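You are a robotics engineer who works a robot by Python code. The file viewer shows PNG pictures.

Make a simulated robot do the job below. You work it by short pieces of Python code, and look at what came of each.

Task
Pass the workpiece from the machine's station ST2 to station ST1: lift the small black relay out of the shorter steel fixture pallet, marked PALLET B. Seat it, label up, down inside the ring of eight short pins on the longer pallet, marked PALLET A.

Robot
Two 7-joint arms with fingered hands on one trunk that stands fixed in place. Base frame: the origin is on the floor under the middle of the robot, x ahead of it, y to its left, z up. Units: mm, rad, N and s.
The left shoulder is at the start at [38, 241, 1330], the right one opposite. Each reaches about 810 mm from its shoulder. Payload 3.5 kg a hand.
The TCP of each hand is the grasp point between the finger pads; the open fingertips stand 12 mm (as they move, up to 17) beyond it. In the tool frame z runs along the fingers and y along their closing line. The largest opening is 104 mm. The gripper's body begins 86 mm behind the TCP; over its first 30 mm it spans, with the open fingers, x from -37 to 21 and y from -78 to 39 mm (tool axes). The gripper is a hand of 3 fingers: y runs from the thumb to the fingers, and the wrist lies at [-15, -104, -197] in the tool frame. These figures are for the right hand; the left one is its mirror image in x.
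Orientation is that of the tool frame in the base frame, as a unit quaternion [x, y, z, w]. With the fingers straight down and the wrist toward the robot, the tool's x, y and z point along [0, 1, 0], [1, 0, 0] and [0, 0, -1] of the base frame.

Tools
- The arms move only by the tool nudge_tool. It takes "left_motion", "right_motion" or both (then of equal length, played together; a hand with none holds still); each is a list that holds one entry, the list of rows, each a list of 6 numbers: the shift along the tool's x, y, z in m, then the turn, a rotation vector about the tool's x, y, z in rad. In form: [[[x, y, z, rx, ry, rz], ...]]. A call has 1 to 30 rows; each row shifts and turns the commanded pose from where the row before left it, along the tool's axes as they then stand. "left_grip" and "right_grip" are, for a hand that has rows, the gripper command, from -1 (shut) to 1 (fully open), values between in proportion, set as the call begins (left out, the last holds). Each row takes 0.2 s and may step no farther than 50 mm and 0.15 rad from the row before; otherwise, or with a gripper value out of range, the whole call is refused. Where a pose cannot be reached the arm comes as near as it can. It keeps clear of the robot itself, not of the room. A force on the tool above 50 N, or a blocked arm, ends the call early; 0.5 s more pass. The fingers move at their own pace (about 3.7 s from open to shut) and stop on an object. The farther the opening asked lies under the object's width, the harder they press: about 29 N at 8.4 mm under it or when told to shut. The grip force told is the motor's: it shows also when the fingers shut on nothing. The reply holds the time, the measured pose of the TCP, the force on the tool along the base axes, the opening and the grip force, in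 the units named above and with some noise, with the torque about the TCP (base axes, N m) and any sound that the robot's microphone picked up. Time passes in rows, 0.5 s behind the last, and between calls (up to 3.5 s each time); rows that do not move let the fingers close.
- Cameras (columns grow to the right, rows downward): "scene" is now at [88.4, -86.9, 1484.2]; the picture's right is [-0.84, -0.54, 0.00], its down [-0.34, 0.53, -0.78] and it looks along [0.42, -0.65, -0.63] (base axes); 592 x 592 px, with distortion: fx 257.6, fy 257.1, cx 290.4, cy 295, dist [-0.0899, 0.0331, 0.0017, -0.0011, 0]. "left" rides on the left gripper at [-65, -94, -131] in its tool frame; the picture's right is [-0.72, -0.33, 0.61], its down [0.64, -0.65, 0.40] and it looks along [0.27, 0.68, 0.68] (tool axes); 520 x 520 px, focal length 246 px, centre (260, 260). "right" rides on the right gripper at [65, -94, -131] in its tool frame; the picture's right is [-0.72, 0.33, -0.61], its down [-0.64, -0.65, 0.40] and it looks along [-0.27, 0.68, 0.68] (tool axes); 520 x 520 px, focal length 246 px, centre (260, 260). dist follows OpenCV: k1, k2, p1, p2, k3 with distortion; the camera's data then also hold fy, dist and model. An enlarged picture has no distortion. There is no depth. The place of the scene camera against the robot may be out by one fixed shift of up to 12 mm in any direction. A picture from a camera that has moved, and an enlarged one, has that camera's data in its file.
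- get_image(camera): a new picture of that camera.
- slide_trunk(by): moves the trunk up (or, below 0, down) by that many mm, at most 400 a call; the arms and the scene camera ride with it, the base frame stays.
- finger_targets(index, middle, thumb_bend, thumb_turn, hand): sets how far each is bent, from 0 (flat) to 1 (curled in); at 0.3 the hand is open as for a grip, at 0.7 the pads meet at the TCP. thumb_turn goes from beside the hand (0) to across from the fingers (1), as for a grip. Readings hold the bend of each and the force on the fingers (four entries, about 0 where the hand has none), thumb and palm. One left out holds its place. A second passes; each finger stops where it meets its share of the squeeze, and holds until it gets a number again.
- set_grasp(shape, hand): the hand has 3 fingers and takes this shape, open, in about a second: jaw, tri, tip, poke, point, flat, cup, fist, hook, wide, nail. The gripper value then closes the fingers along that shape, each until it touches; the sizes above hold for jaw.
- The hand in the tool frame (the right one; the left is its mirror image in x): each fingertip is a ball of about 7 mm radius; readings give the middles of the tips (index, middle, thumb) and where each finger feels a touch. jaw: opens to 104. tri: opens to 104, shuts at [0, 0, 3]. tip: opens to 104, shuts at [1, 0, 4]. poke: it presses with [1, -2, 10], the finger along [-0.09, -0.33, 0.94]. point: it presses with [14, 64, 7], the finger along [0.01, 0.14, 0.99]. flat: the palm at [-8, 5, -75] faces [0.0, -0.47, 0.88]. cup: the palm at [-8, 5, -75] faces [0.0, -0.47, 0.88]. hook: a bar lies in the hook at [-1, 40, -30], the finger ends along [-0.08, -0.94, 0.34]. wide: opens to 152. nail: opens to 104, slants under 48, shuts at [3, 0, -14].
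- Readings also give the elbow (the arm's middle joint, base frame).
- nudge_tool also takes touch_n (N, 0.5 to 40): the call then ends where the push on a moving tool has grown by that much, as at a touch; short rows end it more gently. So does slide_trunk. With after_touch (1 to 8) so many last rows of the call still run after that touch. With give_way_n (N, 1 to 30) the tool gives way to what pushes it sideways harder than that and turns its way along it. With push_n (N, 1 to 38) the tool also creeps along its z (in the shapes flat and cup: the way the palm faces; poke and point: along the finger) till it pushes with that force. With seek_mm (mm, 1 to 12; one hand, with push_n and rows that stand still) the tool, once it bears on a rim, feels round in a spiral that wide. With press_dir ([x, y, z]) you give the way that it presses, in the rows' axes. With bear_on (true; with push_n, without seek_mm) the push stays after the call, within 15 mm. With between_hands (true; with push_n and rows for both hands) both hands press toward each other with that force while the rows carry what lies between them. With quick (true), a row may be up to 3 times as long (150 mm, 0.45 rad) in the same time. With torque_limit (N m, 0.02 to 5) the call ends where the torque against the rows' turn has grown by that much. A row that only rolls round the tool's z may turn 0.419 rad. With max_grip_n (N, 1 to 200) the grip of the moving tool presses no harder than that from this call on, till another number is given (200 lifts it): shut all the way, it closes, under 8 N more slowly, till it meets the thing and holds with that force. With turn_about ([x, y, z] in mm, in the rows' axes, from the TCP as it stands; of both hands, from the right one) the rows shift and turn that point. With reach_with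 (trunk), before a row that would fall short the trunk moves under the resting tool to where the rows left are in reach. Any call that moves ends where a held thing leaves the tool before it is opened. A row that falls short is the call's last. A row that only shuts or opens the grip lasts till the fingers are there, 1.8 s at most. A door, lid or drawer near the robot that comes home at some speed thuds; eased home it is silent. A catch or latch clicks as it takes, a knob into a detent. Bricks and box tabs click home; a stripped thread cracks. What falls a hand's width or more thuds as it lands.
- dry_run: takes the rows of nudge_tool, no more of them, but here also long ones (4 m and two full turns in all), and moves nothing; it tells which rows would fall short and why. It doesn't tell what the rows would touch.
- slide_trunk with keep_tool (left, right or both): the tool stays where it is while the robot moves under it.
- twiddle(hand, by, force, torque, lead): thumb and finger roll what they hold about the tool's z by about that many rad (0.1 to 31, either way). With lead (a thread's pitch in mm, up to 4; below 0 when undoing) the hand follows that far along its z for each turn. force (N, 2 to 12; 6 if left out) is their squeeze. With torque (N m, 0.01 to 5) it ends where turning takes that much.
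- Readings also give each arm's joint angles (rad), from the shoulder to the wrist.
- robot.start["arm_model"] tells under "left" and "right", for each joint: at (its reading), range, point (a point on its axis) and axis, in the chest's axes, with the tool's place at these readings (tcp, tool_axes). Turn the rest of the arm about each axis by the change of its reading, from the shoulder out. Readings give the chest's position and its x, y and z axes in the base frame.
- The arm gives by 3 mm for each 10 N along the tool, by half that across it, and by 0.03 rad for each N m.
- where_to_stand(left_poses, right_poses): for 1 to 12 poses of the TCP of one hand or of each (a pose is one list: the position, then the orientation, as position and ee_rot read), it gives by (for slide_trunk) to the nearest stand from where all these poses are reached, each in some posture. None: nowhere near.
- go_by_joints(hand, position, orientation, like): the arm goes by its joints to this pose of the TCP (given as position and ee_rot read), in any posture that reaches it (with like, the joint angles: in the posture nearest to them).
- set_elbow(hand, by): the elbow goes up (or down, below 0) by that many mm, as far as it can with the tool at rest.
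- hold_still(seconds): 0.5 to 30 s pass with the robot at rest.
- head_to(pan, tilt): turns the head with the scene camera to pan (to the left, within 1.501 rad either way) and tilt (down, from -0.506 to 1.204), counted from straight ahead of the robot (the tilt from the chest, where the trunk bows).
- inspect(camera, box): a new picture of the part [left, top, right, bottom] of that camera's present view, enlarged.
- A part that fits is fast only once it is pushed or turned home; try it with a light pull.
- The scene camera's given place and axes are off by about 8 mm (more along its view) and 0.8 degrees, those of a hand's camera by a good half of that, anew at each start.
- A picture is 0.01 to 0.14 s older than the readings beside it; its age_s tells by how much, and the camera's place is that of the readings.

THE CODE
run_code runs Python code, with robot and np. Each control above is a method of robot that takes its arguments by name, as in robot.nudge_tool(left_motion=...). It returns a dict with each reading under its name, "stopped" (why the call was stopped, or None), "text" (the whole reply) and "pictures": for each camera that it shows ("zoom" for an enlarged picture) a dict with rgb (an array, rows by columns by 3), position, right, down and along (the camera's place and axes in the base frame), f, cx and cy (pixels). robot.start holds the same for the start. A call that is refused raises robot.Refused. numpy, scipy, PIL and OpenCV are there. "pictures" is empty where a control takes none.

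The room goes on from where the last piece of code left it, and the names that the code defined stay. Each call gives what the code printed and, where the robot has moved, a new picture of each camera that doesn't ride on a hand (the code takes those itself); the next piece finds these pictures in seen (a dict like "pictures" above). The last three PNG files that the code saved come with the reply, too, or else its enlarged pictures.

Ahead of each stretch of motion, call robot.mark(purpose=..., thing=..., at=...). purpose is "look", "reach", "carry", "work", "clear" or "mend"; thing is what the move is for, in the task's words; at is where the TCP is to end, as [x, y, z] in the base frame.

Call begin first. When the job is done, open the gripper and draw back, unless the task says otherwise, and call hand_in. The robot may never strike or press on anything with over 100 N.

Request:
begin()

```text
The code runs in /workdir/runs/start0.
t: 0.0
left_position: [498.9, -32.1, 1299.2]
left_ee_rot: [0.707, 0.707, 0.0, 0.0]
left_wrist_force: [-0.4, 1.2, 0.0]
left_moment: [0.01, 0.01, 0.0]
left_gripper_width: 103.7
left_grip_force: 0.0
left_shape: jaw
left_bend: [0.3, 0.3, 0.3, 0.97]
left_finger forces: [0.0, 0.0, 0.0, 0.0, 0.1, 0.0]
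left_fingertips: [[-6.0, 58.2, 2.6], [10.8, 59.3, 4.0], [-0.3, -58.4, 1.8]]
left_joint angles: [1.97, 0.113, -1.459, 1.461, -1.871, 1.613, -1.817]
left_elbow: [320.7, 245.6, 1437.9]
right_position: [330.1, -480.5, 1329.8]
right_ee_rot: [0.706, 0.708, 0.0, 0.001]
right_wrist_force: [-0.2, -0.1, -0.2]
right_moment: [-0.01, 0.03, 0.0]
right_gripper_width: 103.4
right_grip_force: 0.1
right_shape: jaw
right_bend: [0.3, 0.3, 0.3, 0.97]
right_finger forces: [0.0, 0.0, 0.0, 0.0, 0.0, 0.0]
right_fingertips: [[6.0, 58.2, 2.4], [-10.2, 59.6, 3.8], [0.3, -59.4, 2.4]]
right_joint angles: [0.813, 2.122, -0.429, 1.953, 2.018, -1.136, 0.127]
right_elbow: [-47.5, -506.4, 1455.8]
trunk travel left (down, up): [-425.0, 329.0]
chest position: [18.1, -0.2, 1330.7]
chest axes: [[0.9988, 0.0002, -0.0493], [-0.0002, 1.0, 0.0], [0.0493, 0.0, 0.9988]]
head pan, tilt: [-1.004, 0.681]
at 0 s; pictures: scene
```

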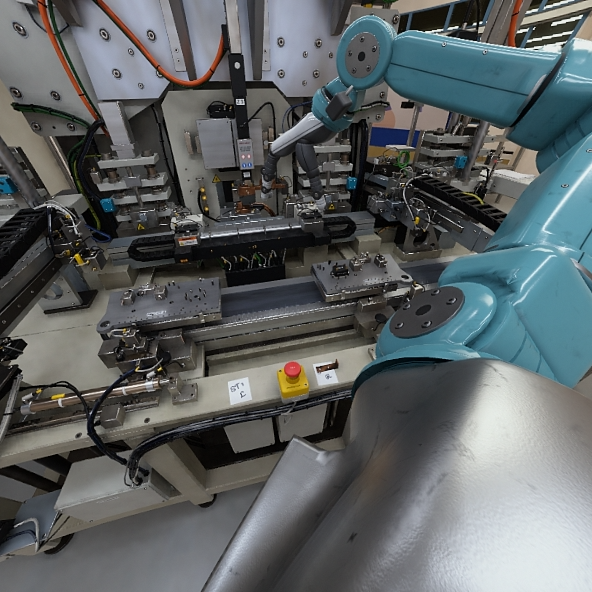

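```python
from PIL import Image
import json
s=robot.start
print({k:(v if k!='pictures' else None) for k,v in s.items() if k!='text'})
p=s['pictures']['scene']
print({k:v for k,v in p.items() if k!='rgb'})
zA=robot.inspect(camera='scene',box=[85,240,235,390])
zB=robot.inspect(camera='scene',box=[300,220,420,340])
for z,n in((zA,'A'),(zB,'B')):
    q=z['pictures']['zoom']; print({k:v for k,v in q.items() if k!='rgb'}, q['rgb'].shape)
    Image.fromarray(q['rgb']).save(f'z{n}.png')
```

```text
{'stopped': None, 't': 0.0, 'left_position': [498.9, -32.1, 1299.2], 'left_ee_rot': [0.707, 0.707, 0.0, 0.0], 'left_wrist_force': [-0.4, 1.2, 0.0], 'left_moment': [0.01, 0.01, 0.0], 'left_gripper_width': 103.7, 'left_grip_force': 0.0, 'left_shape': 'jaw', 'left_bend': [0.3, 0.3, 0.3, 0.97], 'left_finger forces': [0.0, 0.0, 0.0, 0.0, 0.1, 0.0], 'left_fingertips': [[-6.0, 58.2, 2.6], [10.8, 59.3, 4.0], [-0.3, -58.4, 1.8]], 'left_joint angles': [1.97, 0.113, -1.459, 1.461, -1.871, 1.613, -1.817], 'left_elbow': [320.7, 245.6, 1437.9], 'right_position': [330.1, -480.5, 1329.8], 'right_ee_rot': [0.706, 0.708, 0.0, 0.001], 'right_wrist_force': [-0.2, -0.1, -0.2], 'right_moment': [-0.01, 0.03, 0.0], 'right_gripper_width': 103.4, 'right_grip_force': 0.1, 'right_shape': 'jaw', 'right_bend': [0.3, 0.3, 0.3, 0.97], 'right_finger forces': [0.0, 0.0, 0.0, 0.0, 0.0, 0.0], 'right_fingertips': [[6.0, 58.2, 2.4], [-10.2, 59.6, 3.8], [0.3, -59.4, 2.4]], 'right_joint angles': [0.813, 2.122, -0.429, 1.953, 2.018, -1.136, 0.127], 'right_elbow': [-47.5, -506.4, 1455.8], 'trunk travel left (down, up)': [-425.0, 329.0], 'chest position': [18.1, -0.2, 1330.7], 'chest axes': [[0.9988, 0.0002, -0.0493], [-0.0002, 1.0, 0.0], [0.0493, 0.0, 0.9988]], 'head pan, tilt': [-1.004, 0.681], 'pictures': None, 'arm_model':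 {'left': {'at': [1.971, 0.11292, -1.45979, 1.46084, -1.87047, 1.61234, -1.81602], 'range': [[-1.15192, 2.96706], [-0.40143, 2.56563], [-2.56563, 2.56563], [0.03491, 2.51327], [-2.86234, 2.86234], [-2.00713, 2.00713], [-3.00197, 3.00197]], 'point': [[20.0, 173.5, 0.0], [20.0, 240.5, 0.0], [102.8, 250.7, 35.0], [297.7, 246.1, 120.9], [337.9, 166.1, 148.2], [368.2, -17.4, 183.6], [403.4, -17.4, 141.4]], 'axis': [[0.0, -1.0, 0.0], [-0.3896, 0.0, 0.921], [-0.9151, -0.1126, -0.3871], [0.3986, -0.1101, -0.9105], [-0.16, 0.9692, -0.1872], [0.7451, 0.243, 0.6211], [-0.6403, -0.0002, 0.7681]], 'slides': [False, False, False, False, False, False, False], 'tcp': [482.2, -32.4, -8.2], 'tool_axes': [[-0.0003, 1.0, 0.0001], [0.9988, 0.0003, 0.0491], [0.0491, 0.0001, -0.9988]]}, 'right': {'at': [0.81297, 2.12215, -0.42865, 1.95302, 2.01725, -1.13621, 0.12758], 'range': [[-1.15192, 2.96706], [-0.40143, 2.56563], [-2.56563, 2.56563], [0.03491, 2.51327], [-2.86234, 2.86234], [-2.00713, 2.00713], [-3.00197, 3.00197]], 'point': [[20.0, -173.5, 0.0], [20.0, -240.5, 0.0], [-14.4, -317.6, 32.6], [-69.4, -503.7, 120.6], [15.5, -518.4, 157.2], [197.3, -496.5, 205.0], [232.6, -496.5, 162.8]], 'axis': [[0.0, -1.0, 0.0], [-0.6873, 0.0, -0.7263], [-0.3805, -0.8518, 0.36], [-0.277, 0.4764, 0.8344], [0.9606, 0.1157, 0.2528], [0.098, -0.9918, 0.0814], [0.6404, 0.0003, -0.7681]], 'slides': [False, False, False, False, False, False, False], 'tcp': [311.4, -481.4, 13.2], 'tool_axes': [[-0.0003, 1.0, 0.0001], [0.9988, 0.0003, 0.0492], [0.0492, 0.0001, -0.9988]]}}}
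{'position': array([  88.4,  -86.9, 1484.2]), 'right': array([-0.8429, -0.5381,  0.    ]), 'down': array([-0.3388,  0.5307, -0.7769]), 'along': array([ 0.4181, -0.6548, -0.6296]), 'f': 257.6, 'cx': 290.4, 'cy': 295.0, 'fy': 257.1, 'dist': array([-0.0899,  0.0331,  0.0017, -0.0011,  0.    ]), 'model': 'radial', 'age_s': 0.024}
{'position': array([  88.4,  -86.9, 1484.2]), 'right': array([-0.8429, -0.5381,  0.    ]), 'down': array([-0.3388,  0.5307, -0.7769]), 'along': array([ 0.4181, -0.6548, -0.6296]), 'f': 951.5, 'cx': 797.3, 'cy': 219.2, 'age_s': 0.024} (592, 592, 3)
{'position': array([  88.4,  -86.9, 1484.2]), 'right': array([-0.8429, -0.5381,  0.    ]), 'down': array([-0.3388,  0.5307, -0.7769]), 'along': array([ 0.4181, -0.6548, -0.6296]), 'f': 1228.5, 'cx': -45.9, 'cy': 371.1, 'age_s': 0.024} (592, 592, 3)
at 0 s; pictures: zA.png, zB.png
```

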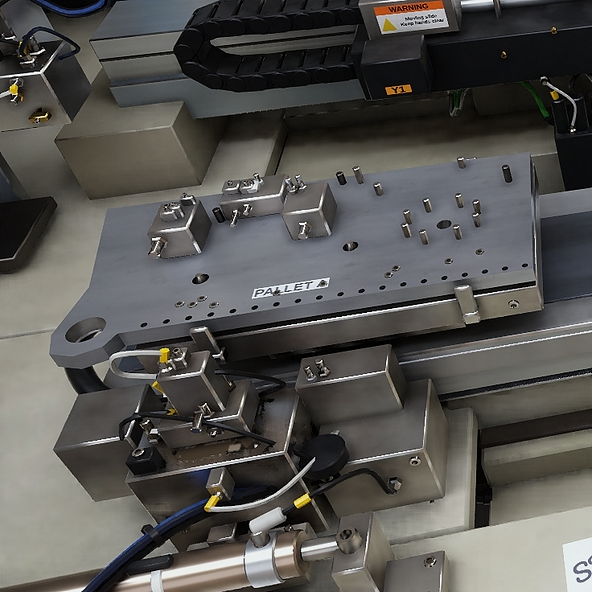

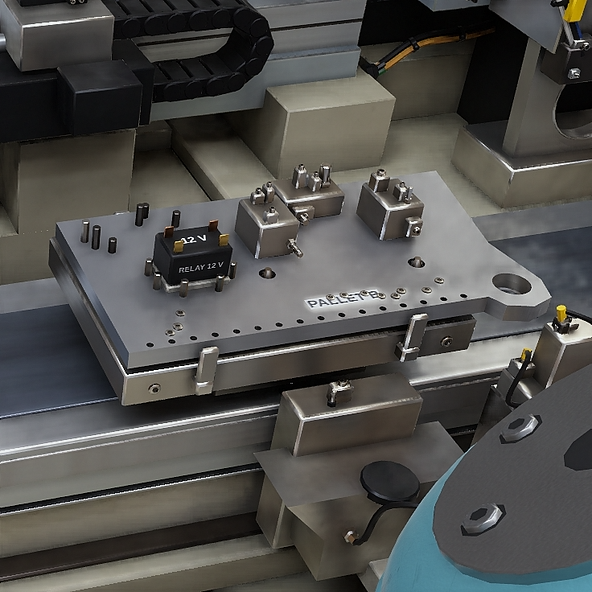

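```python
zA2=robot.inspect(camera='scene',box=[178,276,218,316])['pictures']['zoom']
zB2=robot.inspect(camera='scene',box=[322,254,358,290])['pictures']['zoom']
def sv(p,n): Image.fromarray(p['rgb']).save(n+'.png')
def info(p): print({k:v for k,v in p.items() if k!='rgb'})
r0=robot.get_image(camera='right')['pictures']['right']
l0=robot.get_image(camera='left')['pictures']['left']
for q in (zA2,zB2,r0,l0): info(q)
Image.fromarray(np.hstack([zA2['rgb'],zB2['rgb']])).save('z2.png')
sv(r0,'r0'); sv(l0,'l0')
```

```text
{'position': array([  88.4,  -86.9, 1484.2]), 'right': array([-0.8429, -0.5381,  0.    ]), 'down': array([-0.3388,  0.5307, -0.7769]), 'along': array([ 0.4181, -0.6548, -0.6296]), 'f': 3690.6, 'cx': 1635.8, 'cy': 282.6, 'age_s': 0.024}
{'position': array([  88.4,  -86.9, 1484.2]), 'right': array([-0.8429, -0.5381,  0.    ]), 'down': array([-0.3388,  0.5307, -0.7769]), 'along': array([ 0.4181, -0.6548, -0.6296]), 'f': 3762.8, 'cx': -433.8, 'cy': 635.7, 'age_s': 0.024}
{'position': array([ 235.8, -416.3, 1460.3]), 'right': array([ 0.3264, -0.7188,  0.6138]), 'down': array([-0.6517, -0.6414, -0.4047]), 'along': array([ 0.6847, -0.2679, -0.6778]), 'f': 245.6, 'cx': 260.0, 'cy': 260.0, 'age_s': 0.03}
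{'position': array([ 406.2,  -96.9, 1430.5]), 'right': array([-0.3269, -0.7193, -0.613 ]), 'down': array([-0.6524,  0.641 , -0.4041]), 'along': array([ 0.6836,  0.2679, -0.6789]), 'f': 245.6, 'cx': 260.0, 'cy': 260.0, 'age_s': 0.029}
at 0 s; pictures: z2.png, r0.png, l0.png
```

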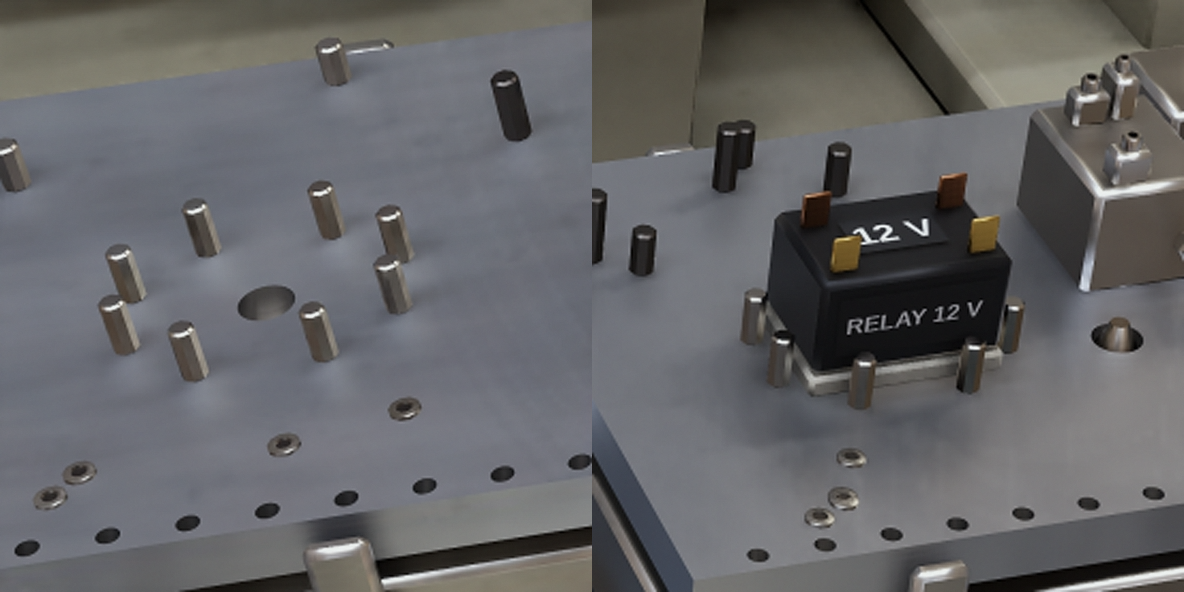

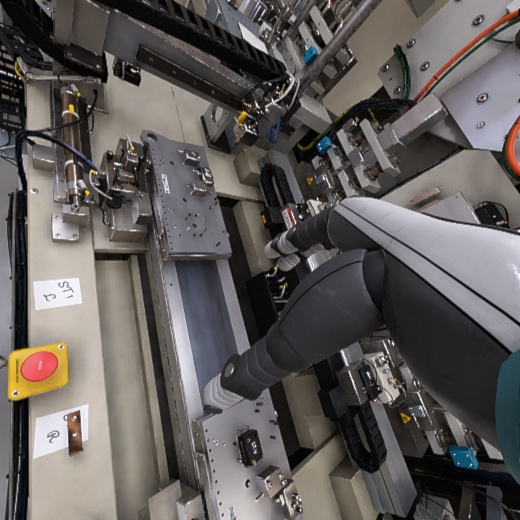

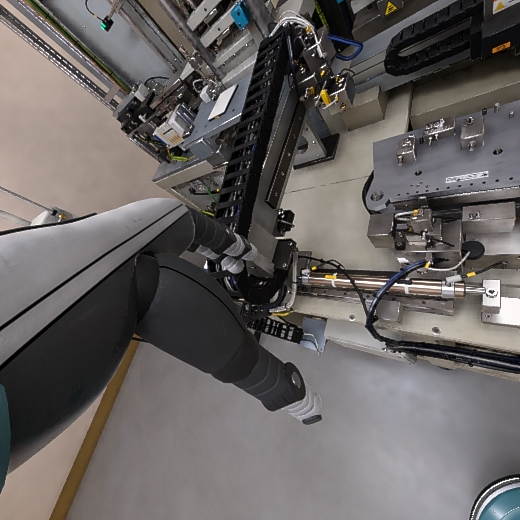

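```python
rA=robot.inspect(camera='right',box=[165,195,235,265])['pictures']['zoom']
rB=robot.inspect(camera='right',box=[215,412,285,482])['pictures']['zoom']
lA=robot.inspect(camera='left',box=[400,90,520,210])['pictures']['zoom']
for q in (rA,rB,lA): info(q); print(q['rgb'].shape)
def up(p,n,k=2): Image.fromarray(p['rgb']).resize((p['rgb'].shape[1]*k,p['rgb'].shape[0]*k),Image.LANCZOS).save(n+'.png')
up(rA,'rA');up(rB,'rB');up(lA,'lA')
```

```text
{'position': array([ 235.8, -416.3, 1460.3]), 'right': array([ 0.3264, -0.7188,  0.6138]), 'down': array([-0.6517, -0.6414, -0.4047]), 'along': array([ 0.6847, -0.2679, -0.6778]), 'f': 1824.5, 'cx': 705.7, 'cy': 482.9, 'age_s': 0.03}
(520, 520, 3)
{'position': array([ 235.8, -416.3, 1460.3]), 'right': array([ 0.3264, -0.7188,  0.6138]), 'down': array([-0.6517, -0.6414, -0.4047]), 'along': array([ 0.6847, -0.2679, -0.6778]), 'f': 1824.5, 'cx': 334.3, 'cy': -1129.1, 'age_s': 0.03}
(520, 520, 3)
{'position': array([ 406.2,  -96.9, 1430.5]), 'right': array([-0.3269, -0.7193, -0.613 ]), 'down': array([-0.6524,  0.641 , -0.4041]), 'along': array([ 0.6836,  0.2679, -0.6789]), 'f': 1064.3, 'cx': -606.7, 'cy': 736.7, 'age_s': 0.029}
(520, 520, 3)
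at 0 s; pictures: rA.png, rB.png, lA.png
```

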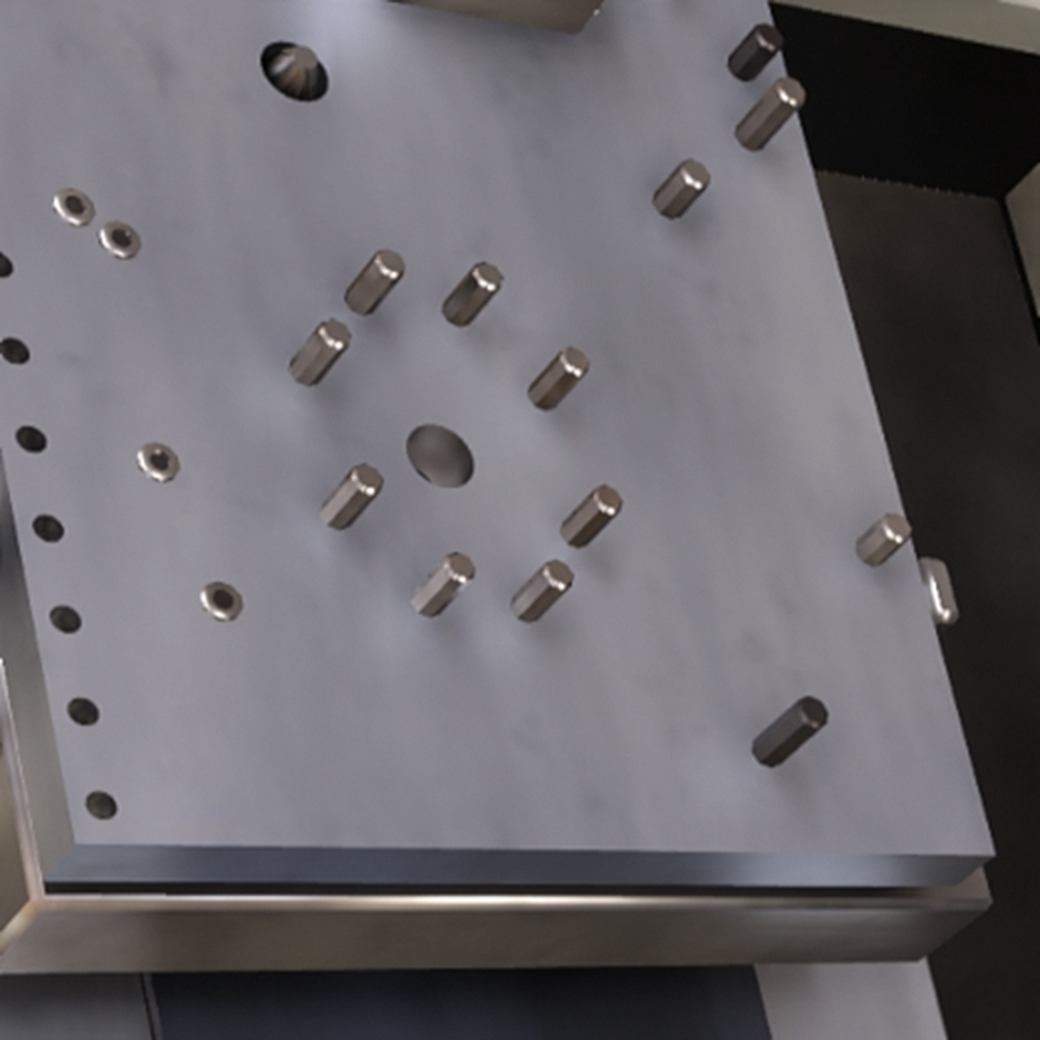

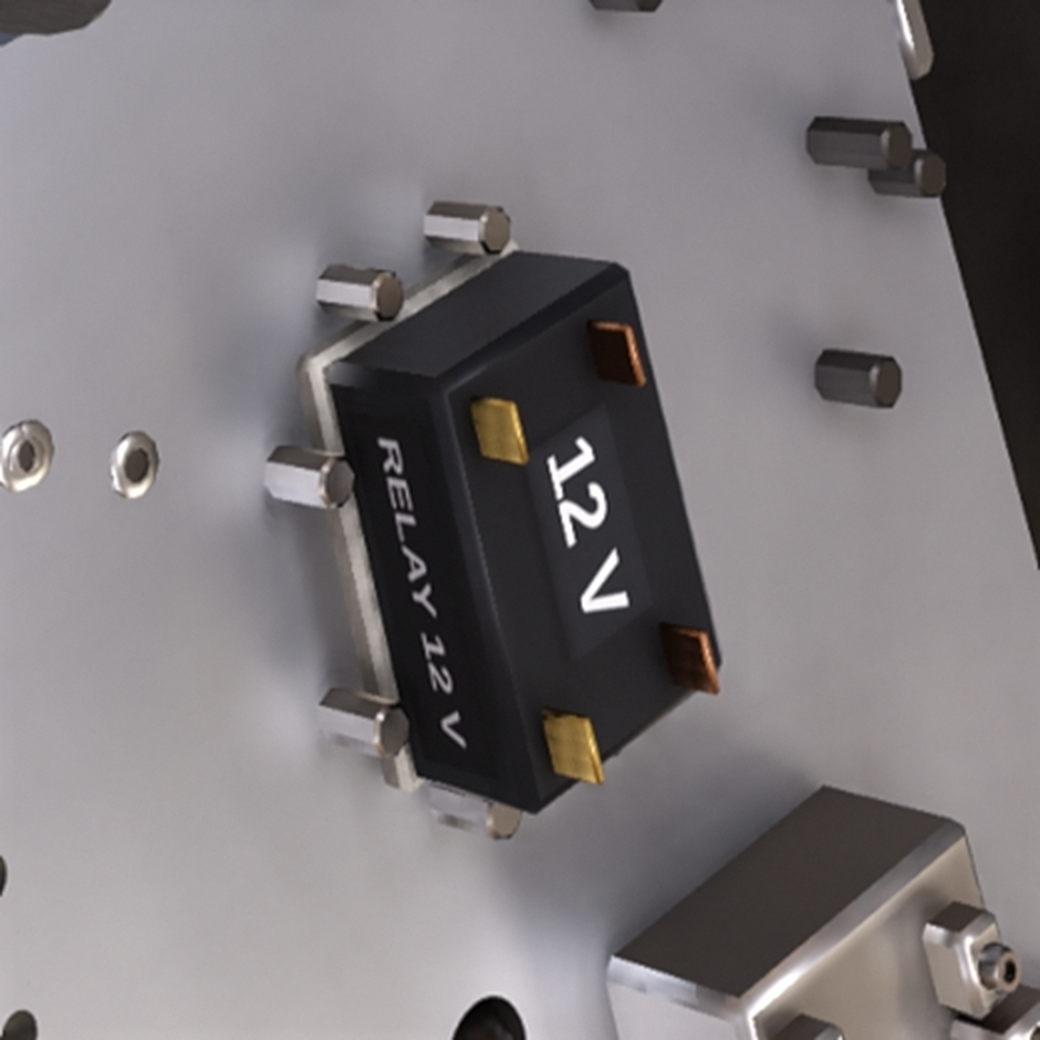

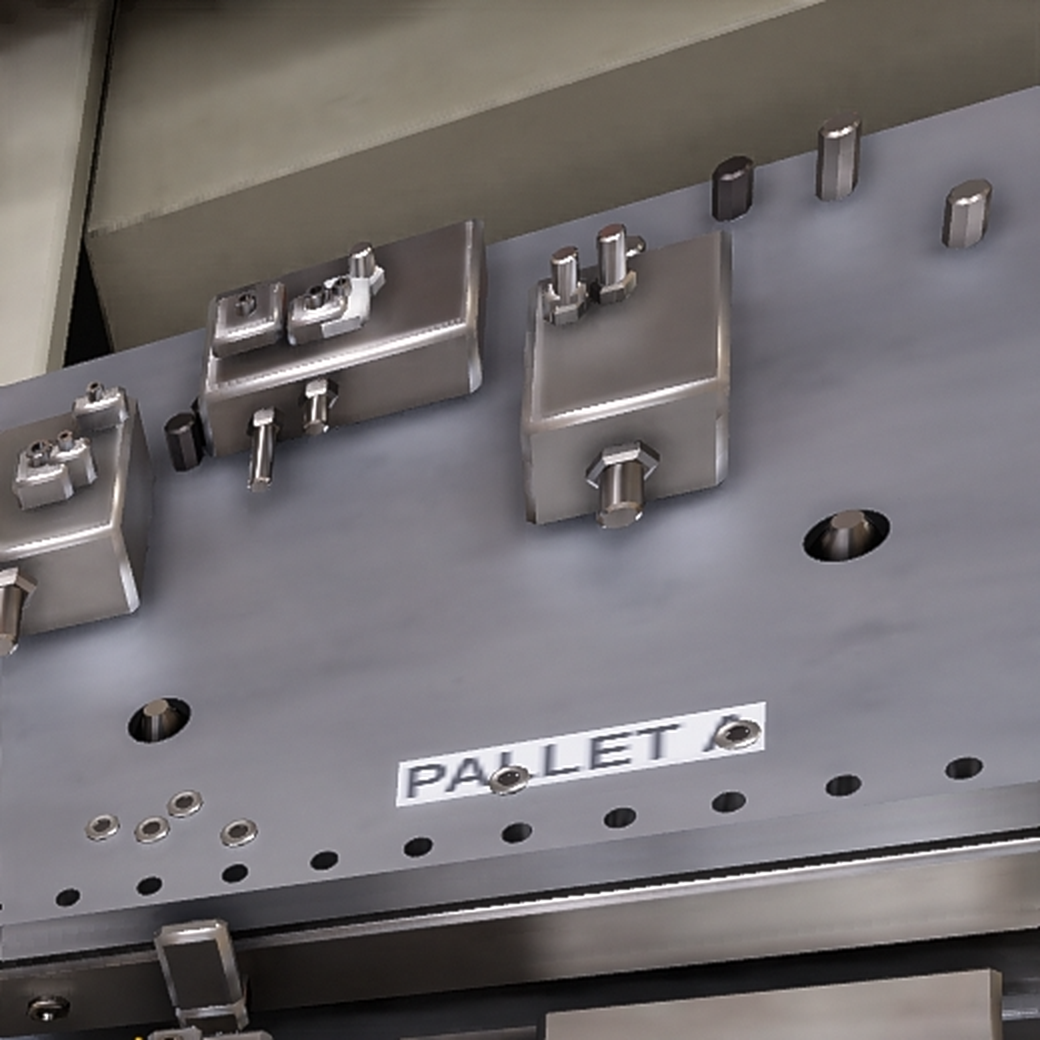

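```python
np.set_printoptions(precision=2,suppress=True)
def ray(p,u,v):
    d=p['along']+p['right']*(u-p['cx'])/p['f']+p['down']*(v-p['cy'])/p['f']
    return np.array(p['position'],float),d/np.linalg.norm(d)
def tri(*rs):
    A=np.zeros((3,3));b=np.zeros(3)
    for o,d in rs:
        M=np.eye(3)-np.outer(d,d);A+=M;b+=M@o
    x=np.linalg.solve(A,b)
    return x,[np.linalg.norm(np.cross(x-o,d)) for o,d in rs]
def onz(r,z): o,d=r; return o+d*(z-o[2])/d[2]
def proj(p,X):
    d=np.array(X)-p['position']; z=d@p['along']
    return np.array([p['cx']+p['f']*(d@p['right'])/z,p['cy']+p['f']*(d@p['down'])/z])
sA=[(196,206),(320,187),(390,212),(388,262),(313,309),(181,328),(111,302),(119,251),(266,302)]
hA=[(574,361),(607,499),(558,574),(459,566),(367,477),(335,333),(389,264),(488,276),(440,456)]
PA=[]
for a,b in zip(sA,hA):
    x,e=tri(ray(zA2,*a),ray(rA,b[0]/2,b[1]/2)); PA.append(x); print(x,np.array(e))
sB=[(254,239),(393,219),(225,194),(361,175),(162,295),(189,337),(272,359),(381,343),(423,303),(259,457)]
hB=[(521,432),(596,748),(637,355),(712,661),(495,229),(389,294),(337,481),(393,730),(503,818),(135,464)]
PB=[]
for a,b in zip(sB,hB):
    x,e=tri(ray(zB2,*a),ray(rB,b[0]/2,b[1]/2)); PB.append(x); print(x,np.array(e))
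```

```text
[ 632.17 -414.78 1043.41] [1.34 1.34]
[ 615.31 -431.51 1043.89] [0.95 0.95]
[ 597.44 -433.09 1044.14] [0.98 0.98]
[ 585.98 -421.86 1044.34] [1.15 1.15]
[ 587.22 -404.32 1044.45] [1.29 1.29]
[ 604.25 -387.5  1044.06] [1.35 1.35]
[ 622.09 -386.   1043.49] [1.3 1.3]
[ 633.57 -397.28 1043.4 ] [1.4 1.4]
[ 609.85 -409.51 1032.51] [1.17 1.17]
[ 309.71 -687.45 1078.14] [1.11 1.11]
[ 289.09 -706.83 1079.48] [0.82 0.82]
[ 321.14 -698.5  1078.76] [1.1 1.1]
[ 300.55 -717.74 1080.06] [0.92 0.92]
[ 329.59 -692.62 1054.75] [1.09 1.09]
[ 318.74 -682.19 1054.44] [0.96 0.96]
[ 301.28 -683.08 1055.11] [0.81 0.81]
[ 284.89 -698.96 1055.87] [0.78 0.78]
[ 282.76 -714.59 1057.38] [0.68 0.68]
[ 294.97 -665.45 1044.31] [0.59 0.59]
at 0 s; pictures: none, as the robot has not moved
```

```python
from scipy.spatial.transform import Rotation as Rot, Slerp
def Rdown(yaw):
    # tool y points along heading yaw, z straight down
    y=np.array([np.cos(yaw),np.sin(yaw),0]);z=np.array([0,0,-1.]);x=np.cross(y,z)
    return Rot.from_matrix(np.column_stack([x,y,z]))
def rows_from(poses,p0,R0):
    out=[];p=np.array(p0,float);R=R0
    for q,Q in poses:
        out.append([*(R.inv().apply(np.array(q)-p)/1000),*((R.inv()*Q).as_rotvec())]);p=np.array(q,float);R=Q
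    return [[[float(v) for v in r] for r in out]]
def ease(n):
    t=np.arange(1,n+1)/n; return 0.5-0.5*np.cos(np.pi*t)
def line(p0,R0,p1,R1,n):
    sl=Slerp([0,1],Rot.concatenate([R0,R1]))
    return [(np.array(p0)+(np.array(p1)-np.array(p0))*s,sl(min(s,1))) for s in ease(n)]
def pose(r): return np.array(r['right_position'],float),Rot.from_quat(r['right_ee_rot'])
def rep(r):
    print(r.get('stopped'),{k:v for k,v in r.items() if k.startswith('right') or k in('t','chest position','sound')})
yaw=np.radians(-46)
p0,R0=pose(robot.start)
Rg=Rdown(yaw)
hover=np.array([304,-702,1150.])
def bez(P,s):
    P=[np.array(p,float) for p in P]
    while len(P)>1: P=[a+(b-a)*s for a,b in zip(P,P[1:])]
    return P[0]
sl=Slerp([0,1],Rot.concatenate([R0,Rg]))
path=[(bez([p0,[308,-680,1270],hover],s),sl(min(s,1))) for s in ease(12)]
rows=rows_from(path,p0,R0)
print(np.array(rows[0])*[1000,1000,1000,1,1,1])
more=path+[(np.array([304,-702,1060.]),Rg),(np.array([304,-702,1130.]),Rg),(np.array([457,-556,1140.]),Rg),(np.array([610,-410,1130.]),Rg),(np.array([610,-410,1055.]),Rg)]
print(robot.dry_run(right_motion=rows_from(more,p0,R0))['text'])
z=robot.inspect(camera='scene',box=[230,120,480,370])['pictures']['zoom'];up(z,'zs')
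```

```text
[[ -6.74  -0.77   2.06   0.     0.     0.01]
 [-19.2   -1.93   6.25   0.     0.     0.04]
 [-28.81  -1.75  10.56   0.     0.     0.06]
 [-34.23   0.08  14.9    0.     0.     0.08]
 [-34.91   2.95  18.96   0.     0.     0.1 ]
 [-31.32   5.68  22.29   0.     0.     0.1 ]
 [-24.85   7.15  24.3    0.     0.     0.1 ]
 [-17.39   6.94  24.45   0.     0.     0.1 ]
 [-10.65   5.4   22.39   0.     0.     0.08]
 [ -5.63   3.38  18.05   0.     0.     0.06]
 [ -2.48   1.65  11.74   0.     0.     0.04]
 [ -0.66   0.47   4.07   0.     0.     0.01]]
every row is in reach
right fingertips at the last pose, as now bent (base frame): [[654.0, -449.0, 1051.0], [642.0, -461.0, 1050.0], [569.0, -369.0, 1052.0]]
at 0 s; pictures: scene, zs.png
```

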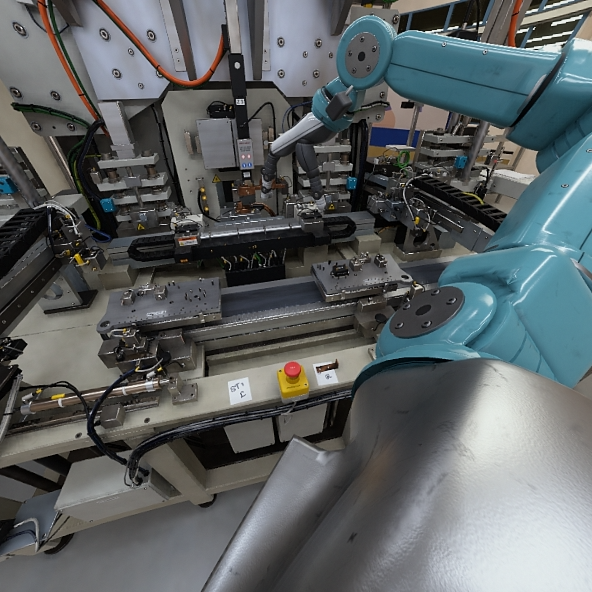

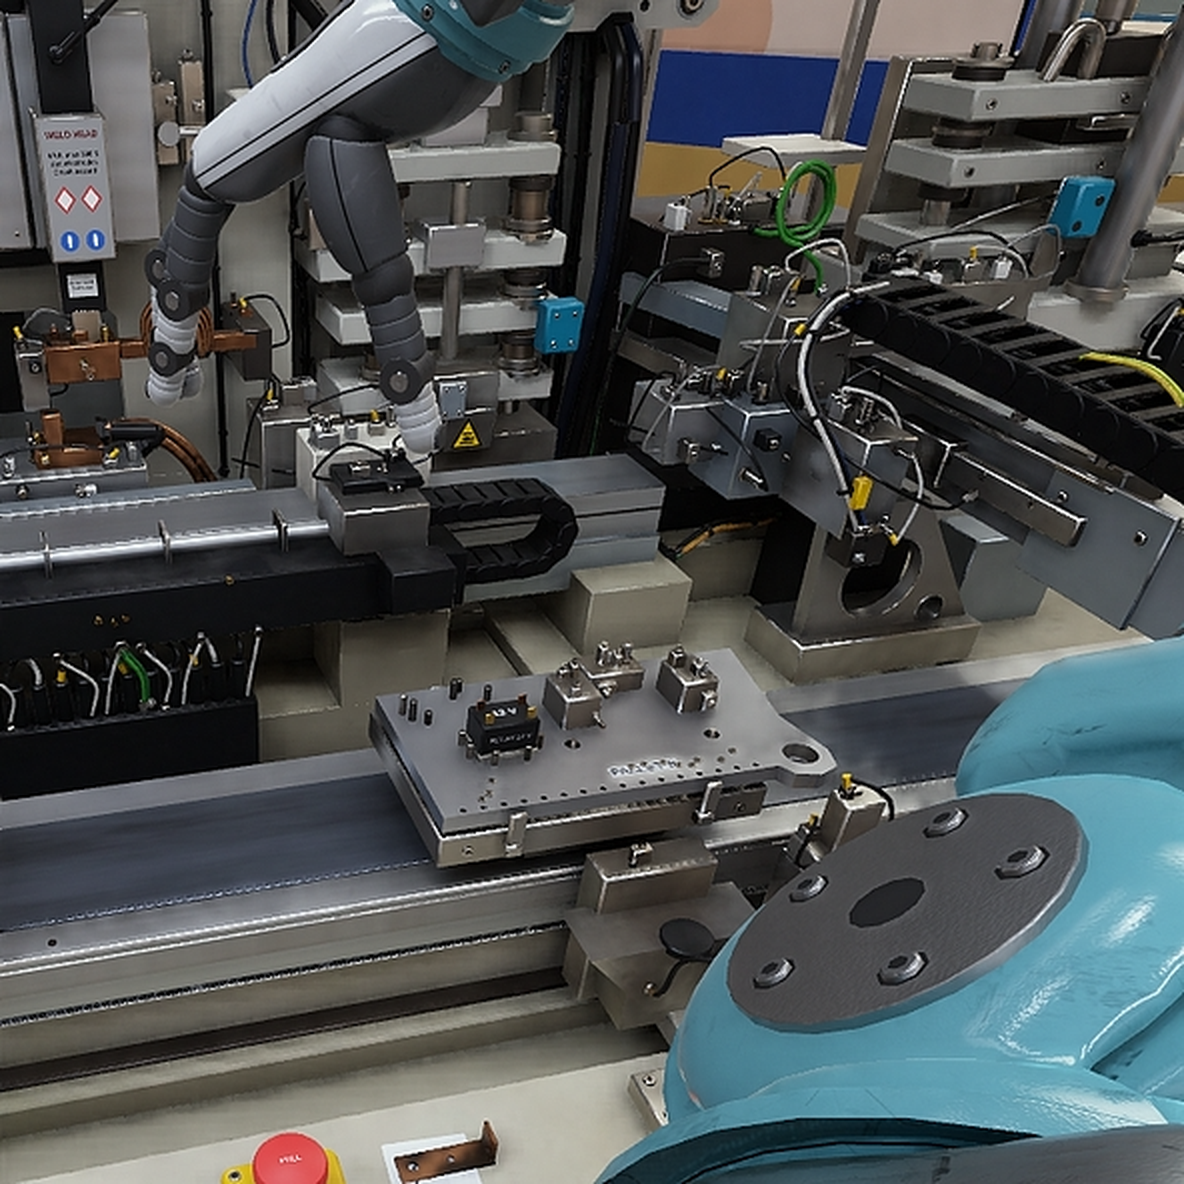

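```python
def zoom(cam,box): return robot.inspect(camera=cam,box=[int(v) for v in box])['pictures']['zoom']
T0={}
for n,b in dict(A=[130,120,260,250],B=[190,390,320,520],tipT=[185,365,255,435],tipF=[250,215,320,285],estop=[0,330,100,430],lab=[20,250,110,340],A2=[150,130,230,210]).items(): T0[n]=zoom('right',b)
robot.mark(purpose='reach',thing='small black relay',at=[304,-702,1135])
hover=np.array([304,-702,1135.])
path=[(bez([p0,[308,-680,1265],hover],s),sl(min(s,1))) for s in ease(12)]
r=robot.nudge_tool(right_motion=rows_from(path,p0,R0),right_grip=0.1)
rep(r); print(r['pictures'].keys())
g=robot.get_image(camera='right'); r1=g['pictures']['right']; info(r1); rep(g); up(r1,'r1'); S1=g
```

```text
None {'t': 2.9, 'right_position': [303.6, -704.5, 1133.2], 'right_ee_rot': [0.927, 0.374, 0.0, -0.003], 'right_wrist_force': [0.3, 0.0, 0.3], 'right_moment': [0.02, 0.0, 0.0], 'right_gripper_width': 56.0, 'right_grip_force': 0.0, 'right_shape': 'jaw', 'right_bend': [0.48, 0.48, 0.49, 1.0], 'right_finger forces': [0.1, 0.1, 0.0, 0.1, 0.0, 0.1], 'right_fingertips': [[6.2, 35.5, 3.4], [-11.3, 36.0, 3.8], [0.4, -35.7, 3.3]], 'right_joint angles': [0.674, 2.023, -1.07, 1.632, 1.494, -0.635, 0.73], 'right_elbow': [-15.9, -523.8, 1426.7], "right joints allow a turn about the tool's z of": [1.396, -1.396], 'chest position': [18.0, 0.5, 1331.5]}
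dict_keys([])
{'position': array([ 285.8, -592.2, 1263.9]), 'right': array([-0.29, -0.74,  0.61]), 'down': array([-0.91,  0.03, -0.4 ]), 'along': array([ 0.28, -0.68, -0.68]), 'f': 245.6, 'cx': 260.0, 'cy': 260.0, 'age_s': 0.043}
None {}
at 3 s; pictures: scene, r1.png
```

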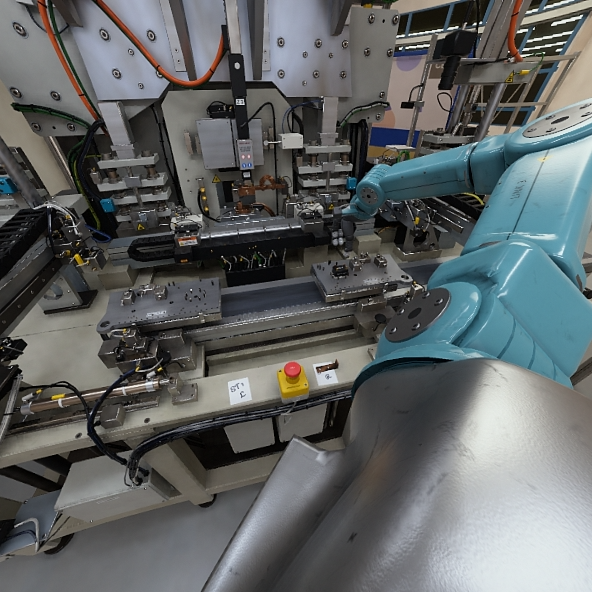

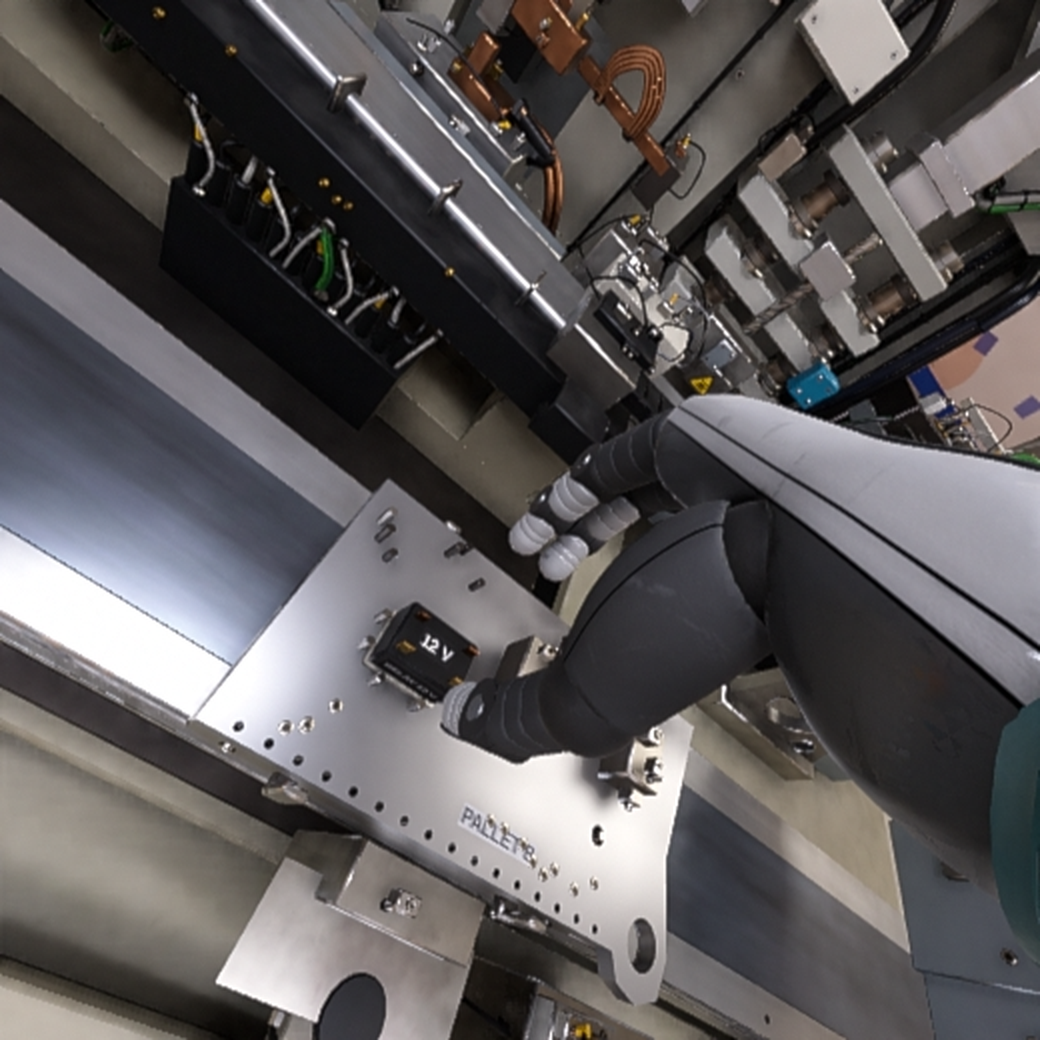

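```python
np.set_printoptions(precision=4,suppress=True)
H1=r
r1B=zoom('right',[167,283,254,370]); up(r1B,'r1B'); info(r1B)
s1=zoom('scene',[310,220,370,280]); up(s1,'s1'); info(s1)
r1F=zoom('right',[210,245,330,365]); up(r1F,'r1F')
print(g['text'])
```

```text
{'position': array([ 285.8, -592.2, 1263.9]), 'right': array([-0.2918, -0.7372,  0.6094]), 'down': array([-0.9149,  0.0294, -0.4027]), 'along': array([ 0.2789, -0.675 , -0.6831]), 'f': 1468.0, 'cx': 555.9, 'cy': -137.5, 'age_s': 0.043}
{'position': array([  88.3,  -86.9, 1484.8]), 'right': array([-0.843 , -0.538 ,  0.0001]), 'down': array([-0.3388,  0.5308, -0.7769]), 'along': array([ 0.4179, -0.6549, -0.6297]), 'f': 2479.8, 'cx': -188.8, 'cy': 736.9, 'age_s': 0.037}
taken
at 3 s; pictures: r1B.png, s1.png, r1F.png
```

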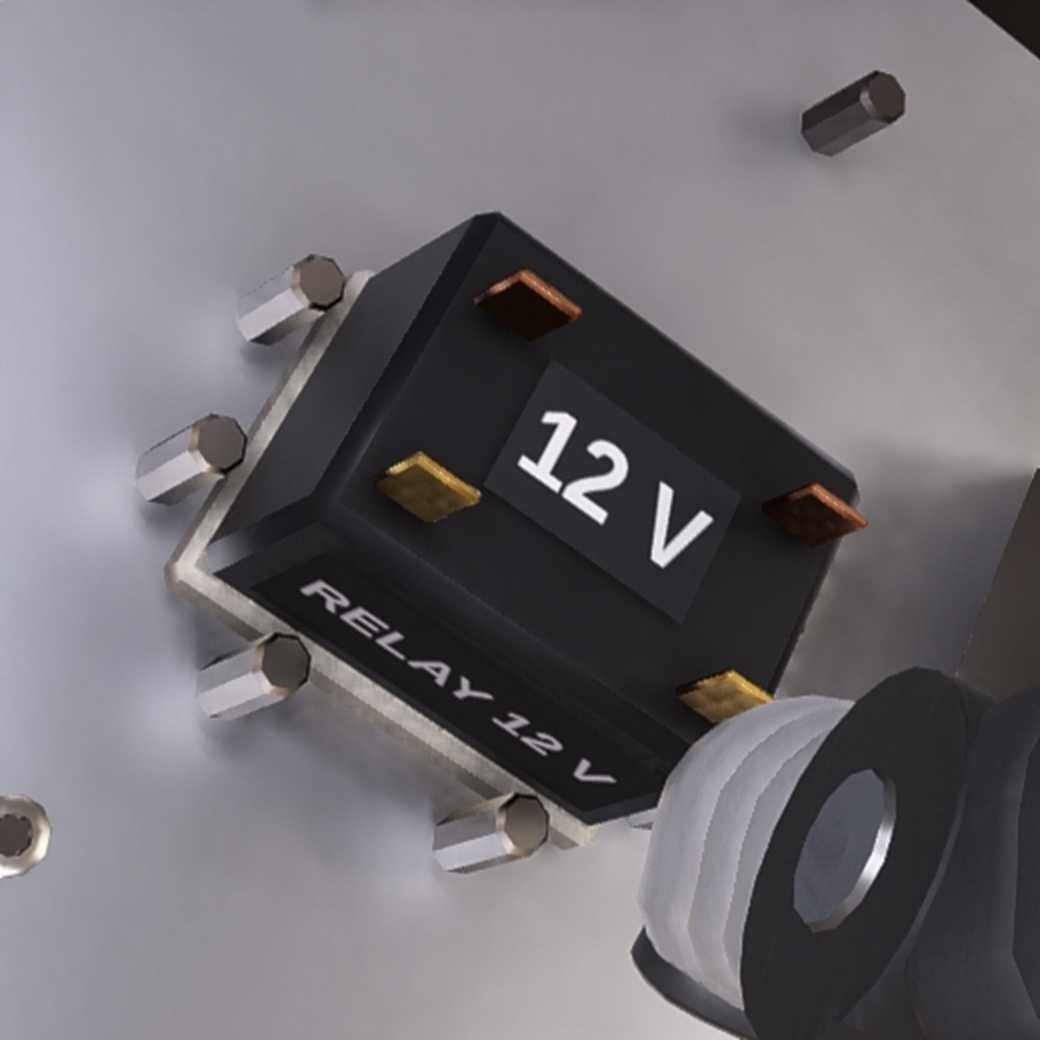

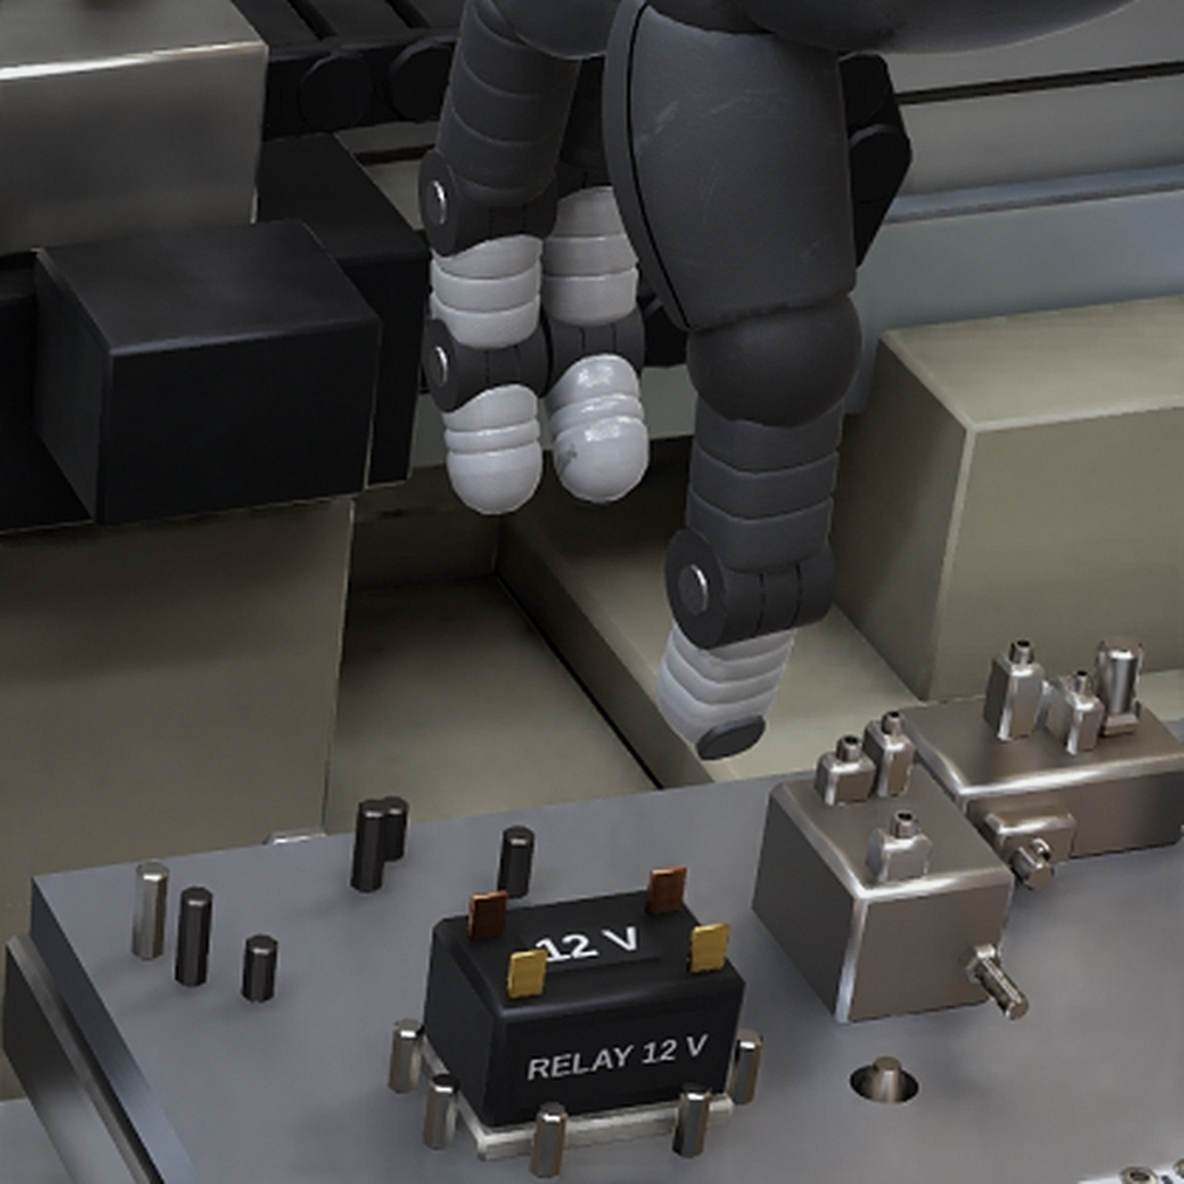

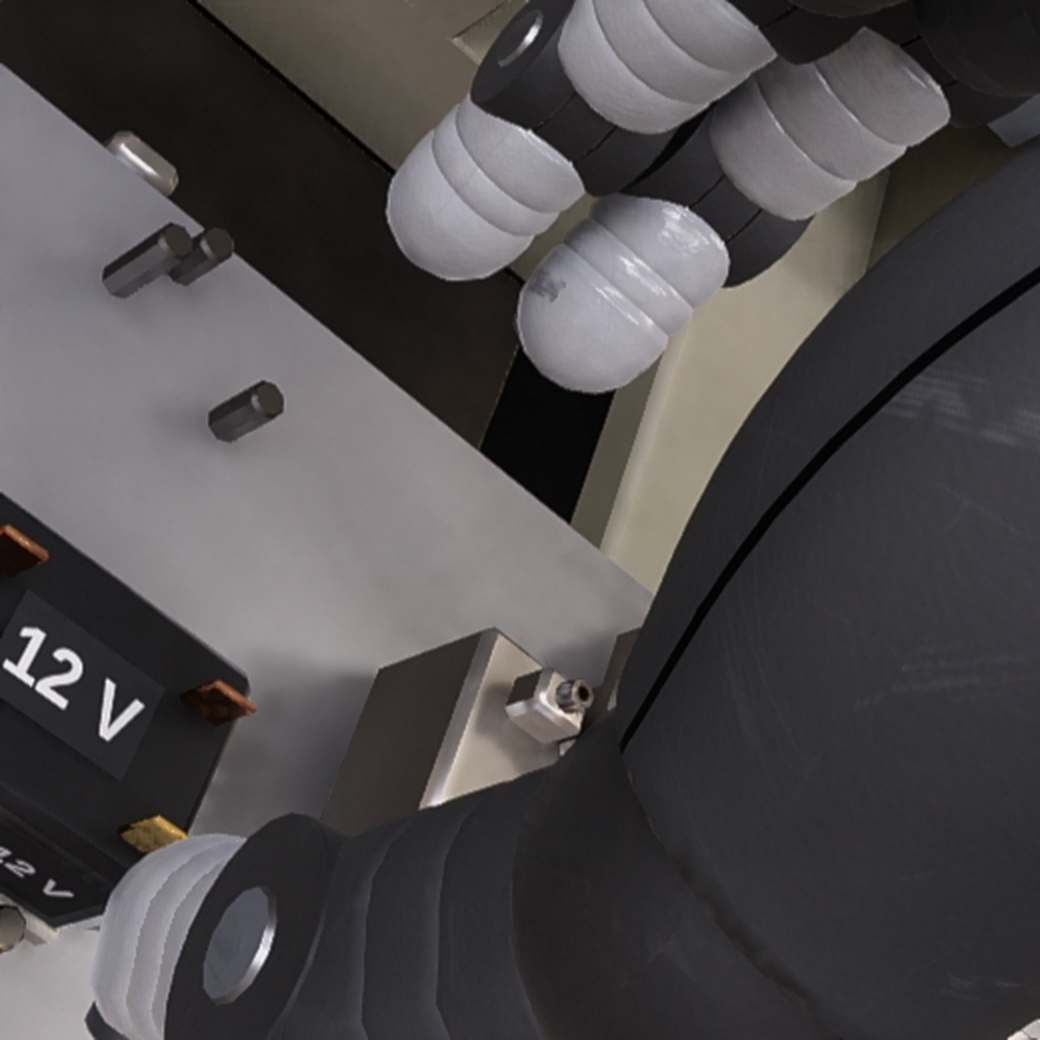

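```python
r1C=zoom('right',[85,315,205,435]); up(r1C,'r1C')
up(T0['B'],'r0B')
up(zB['pictures']['zoom'],'zB')
```

```text
at 3 s; pictures: r1C.png, r0B.png, zB.png
```

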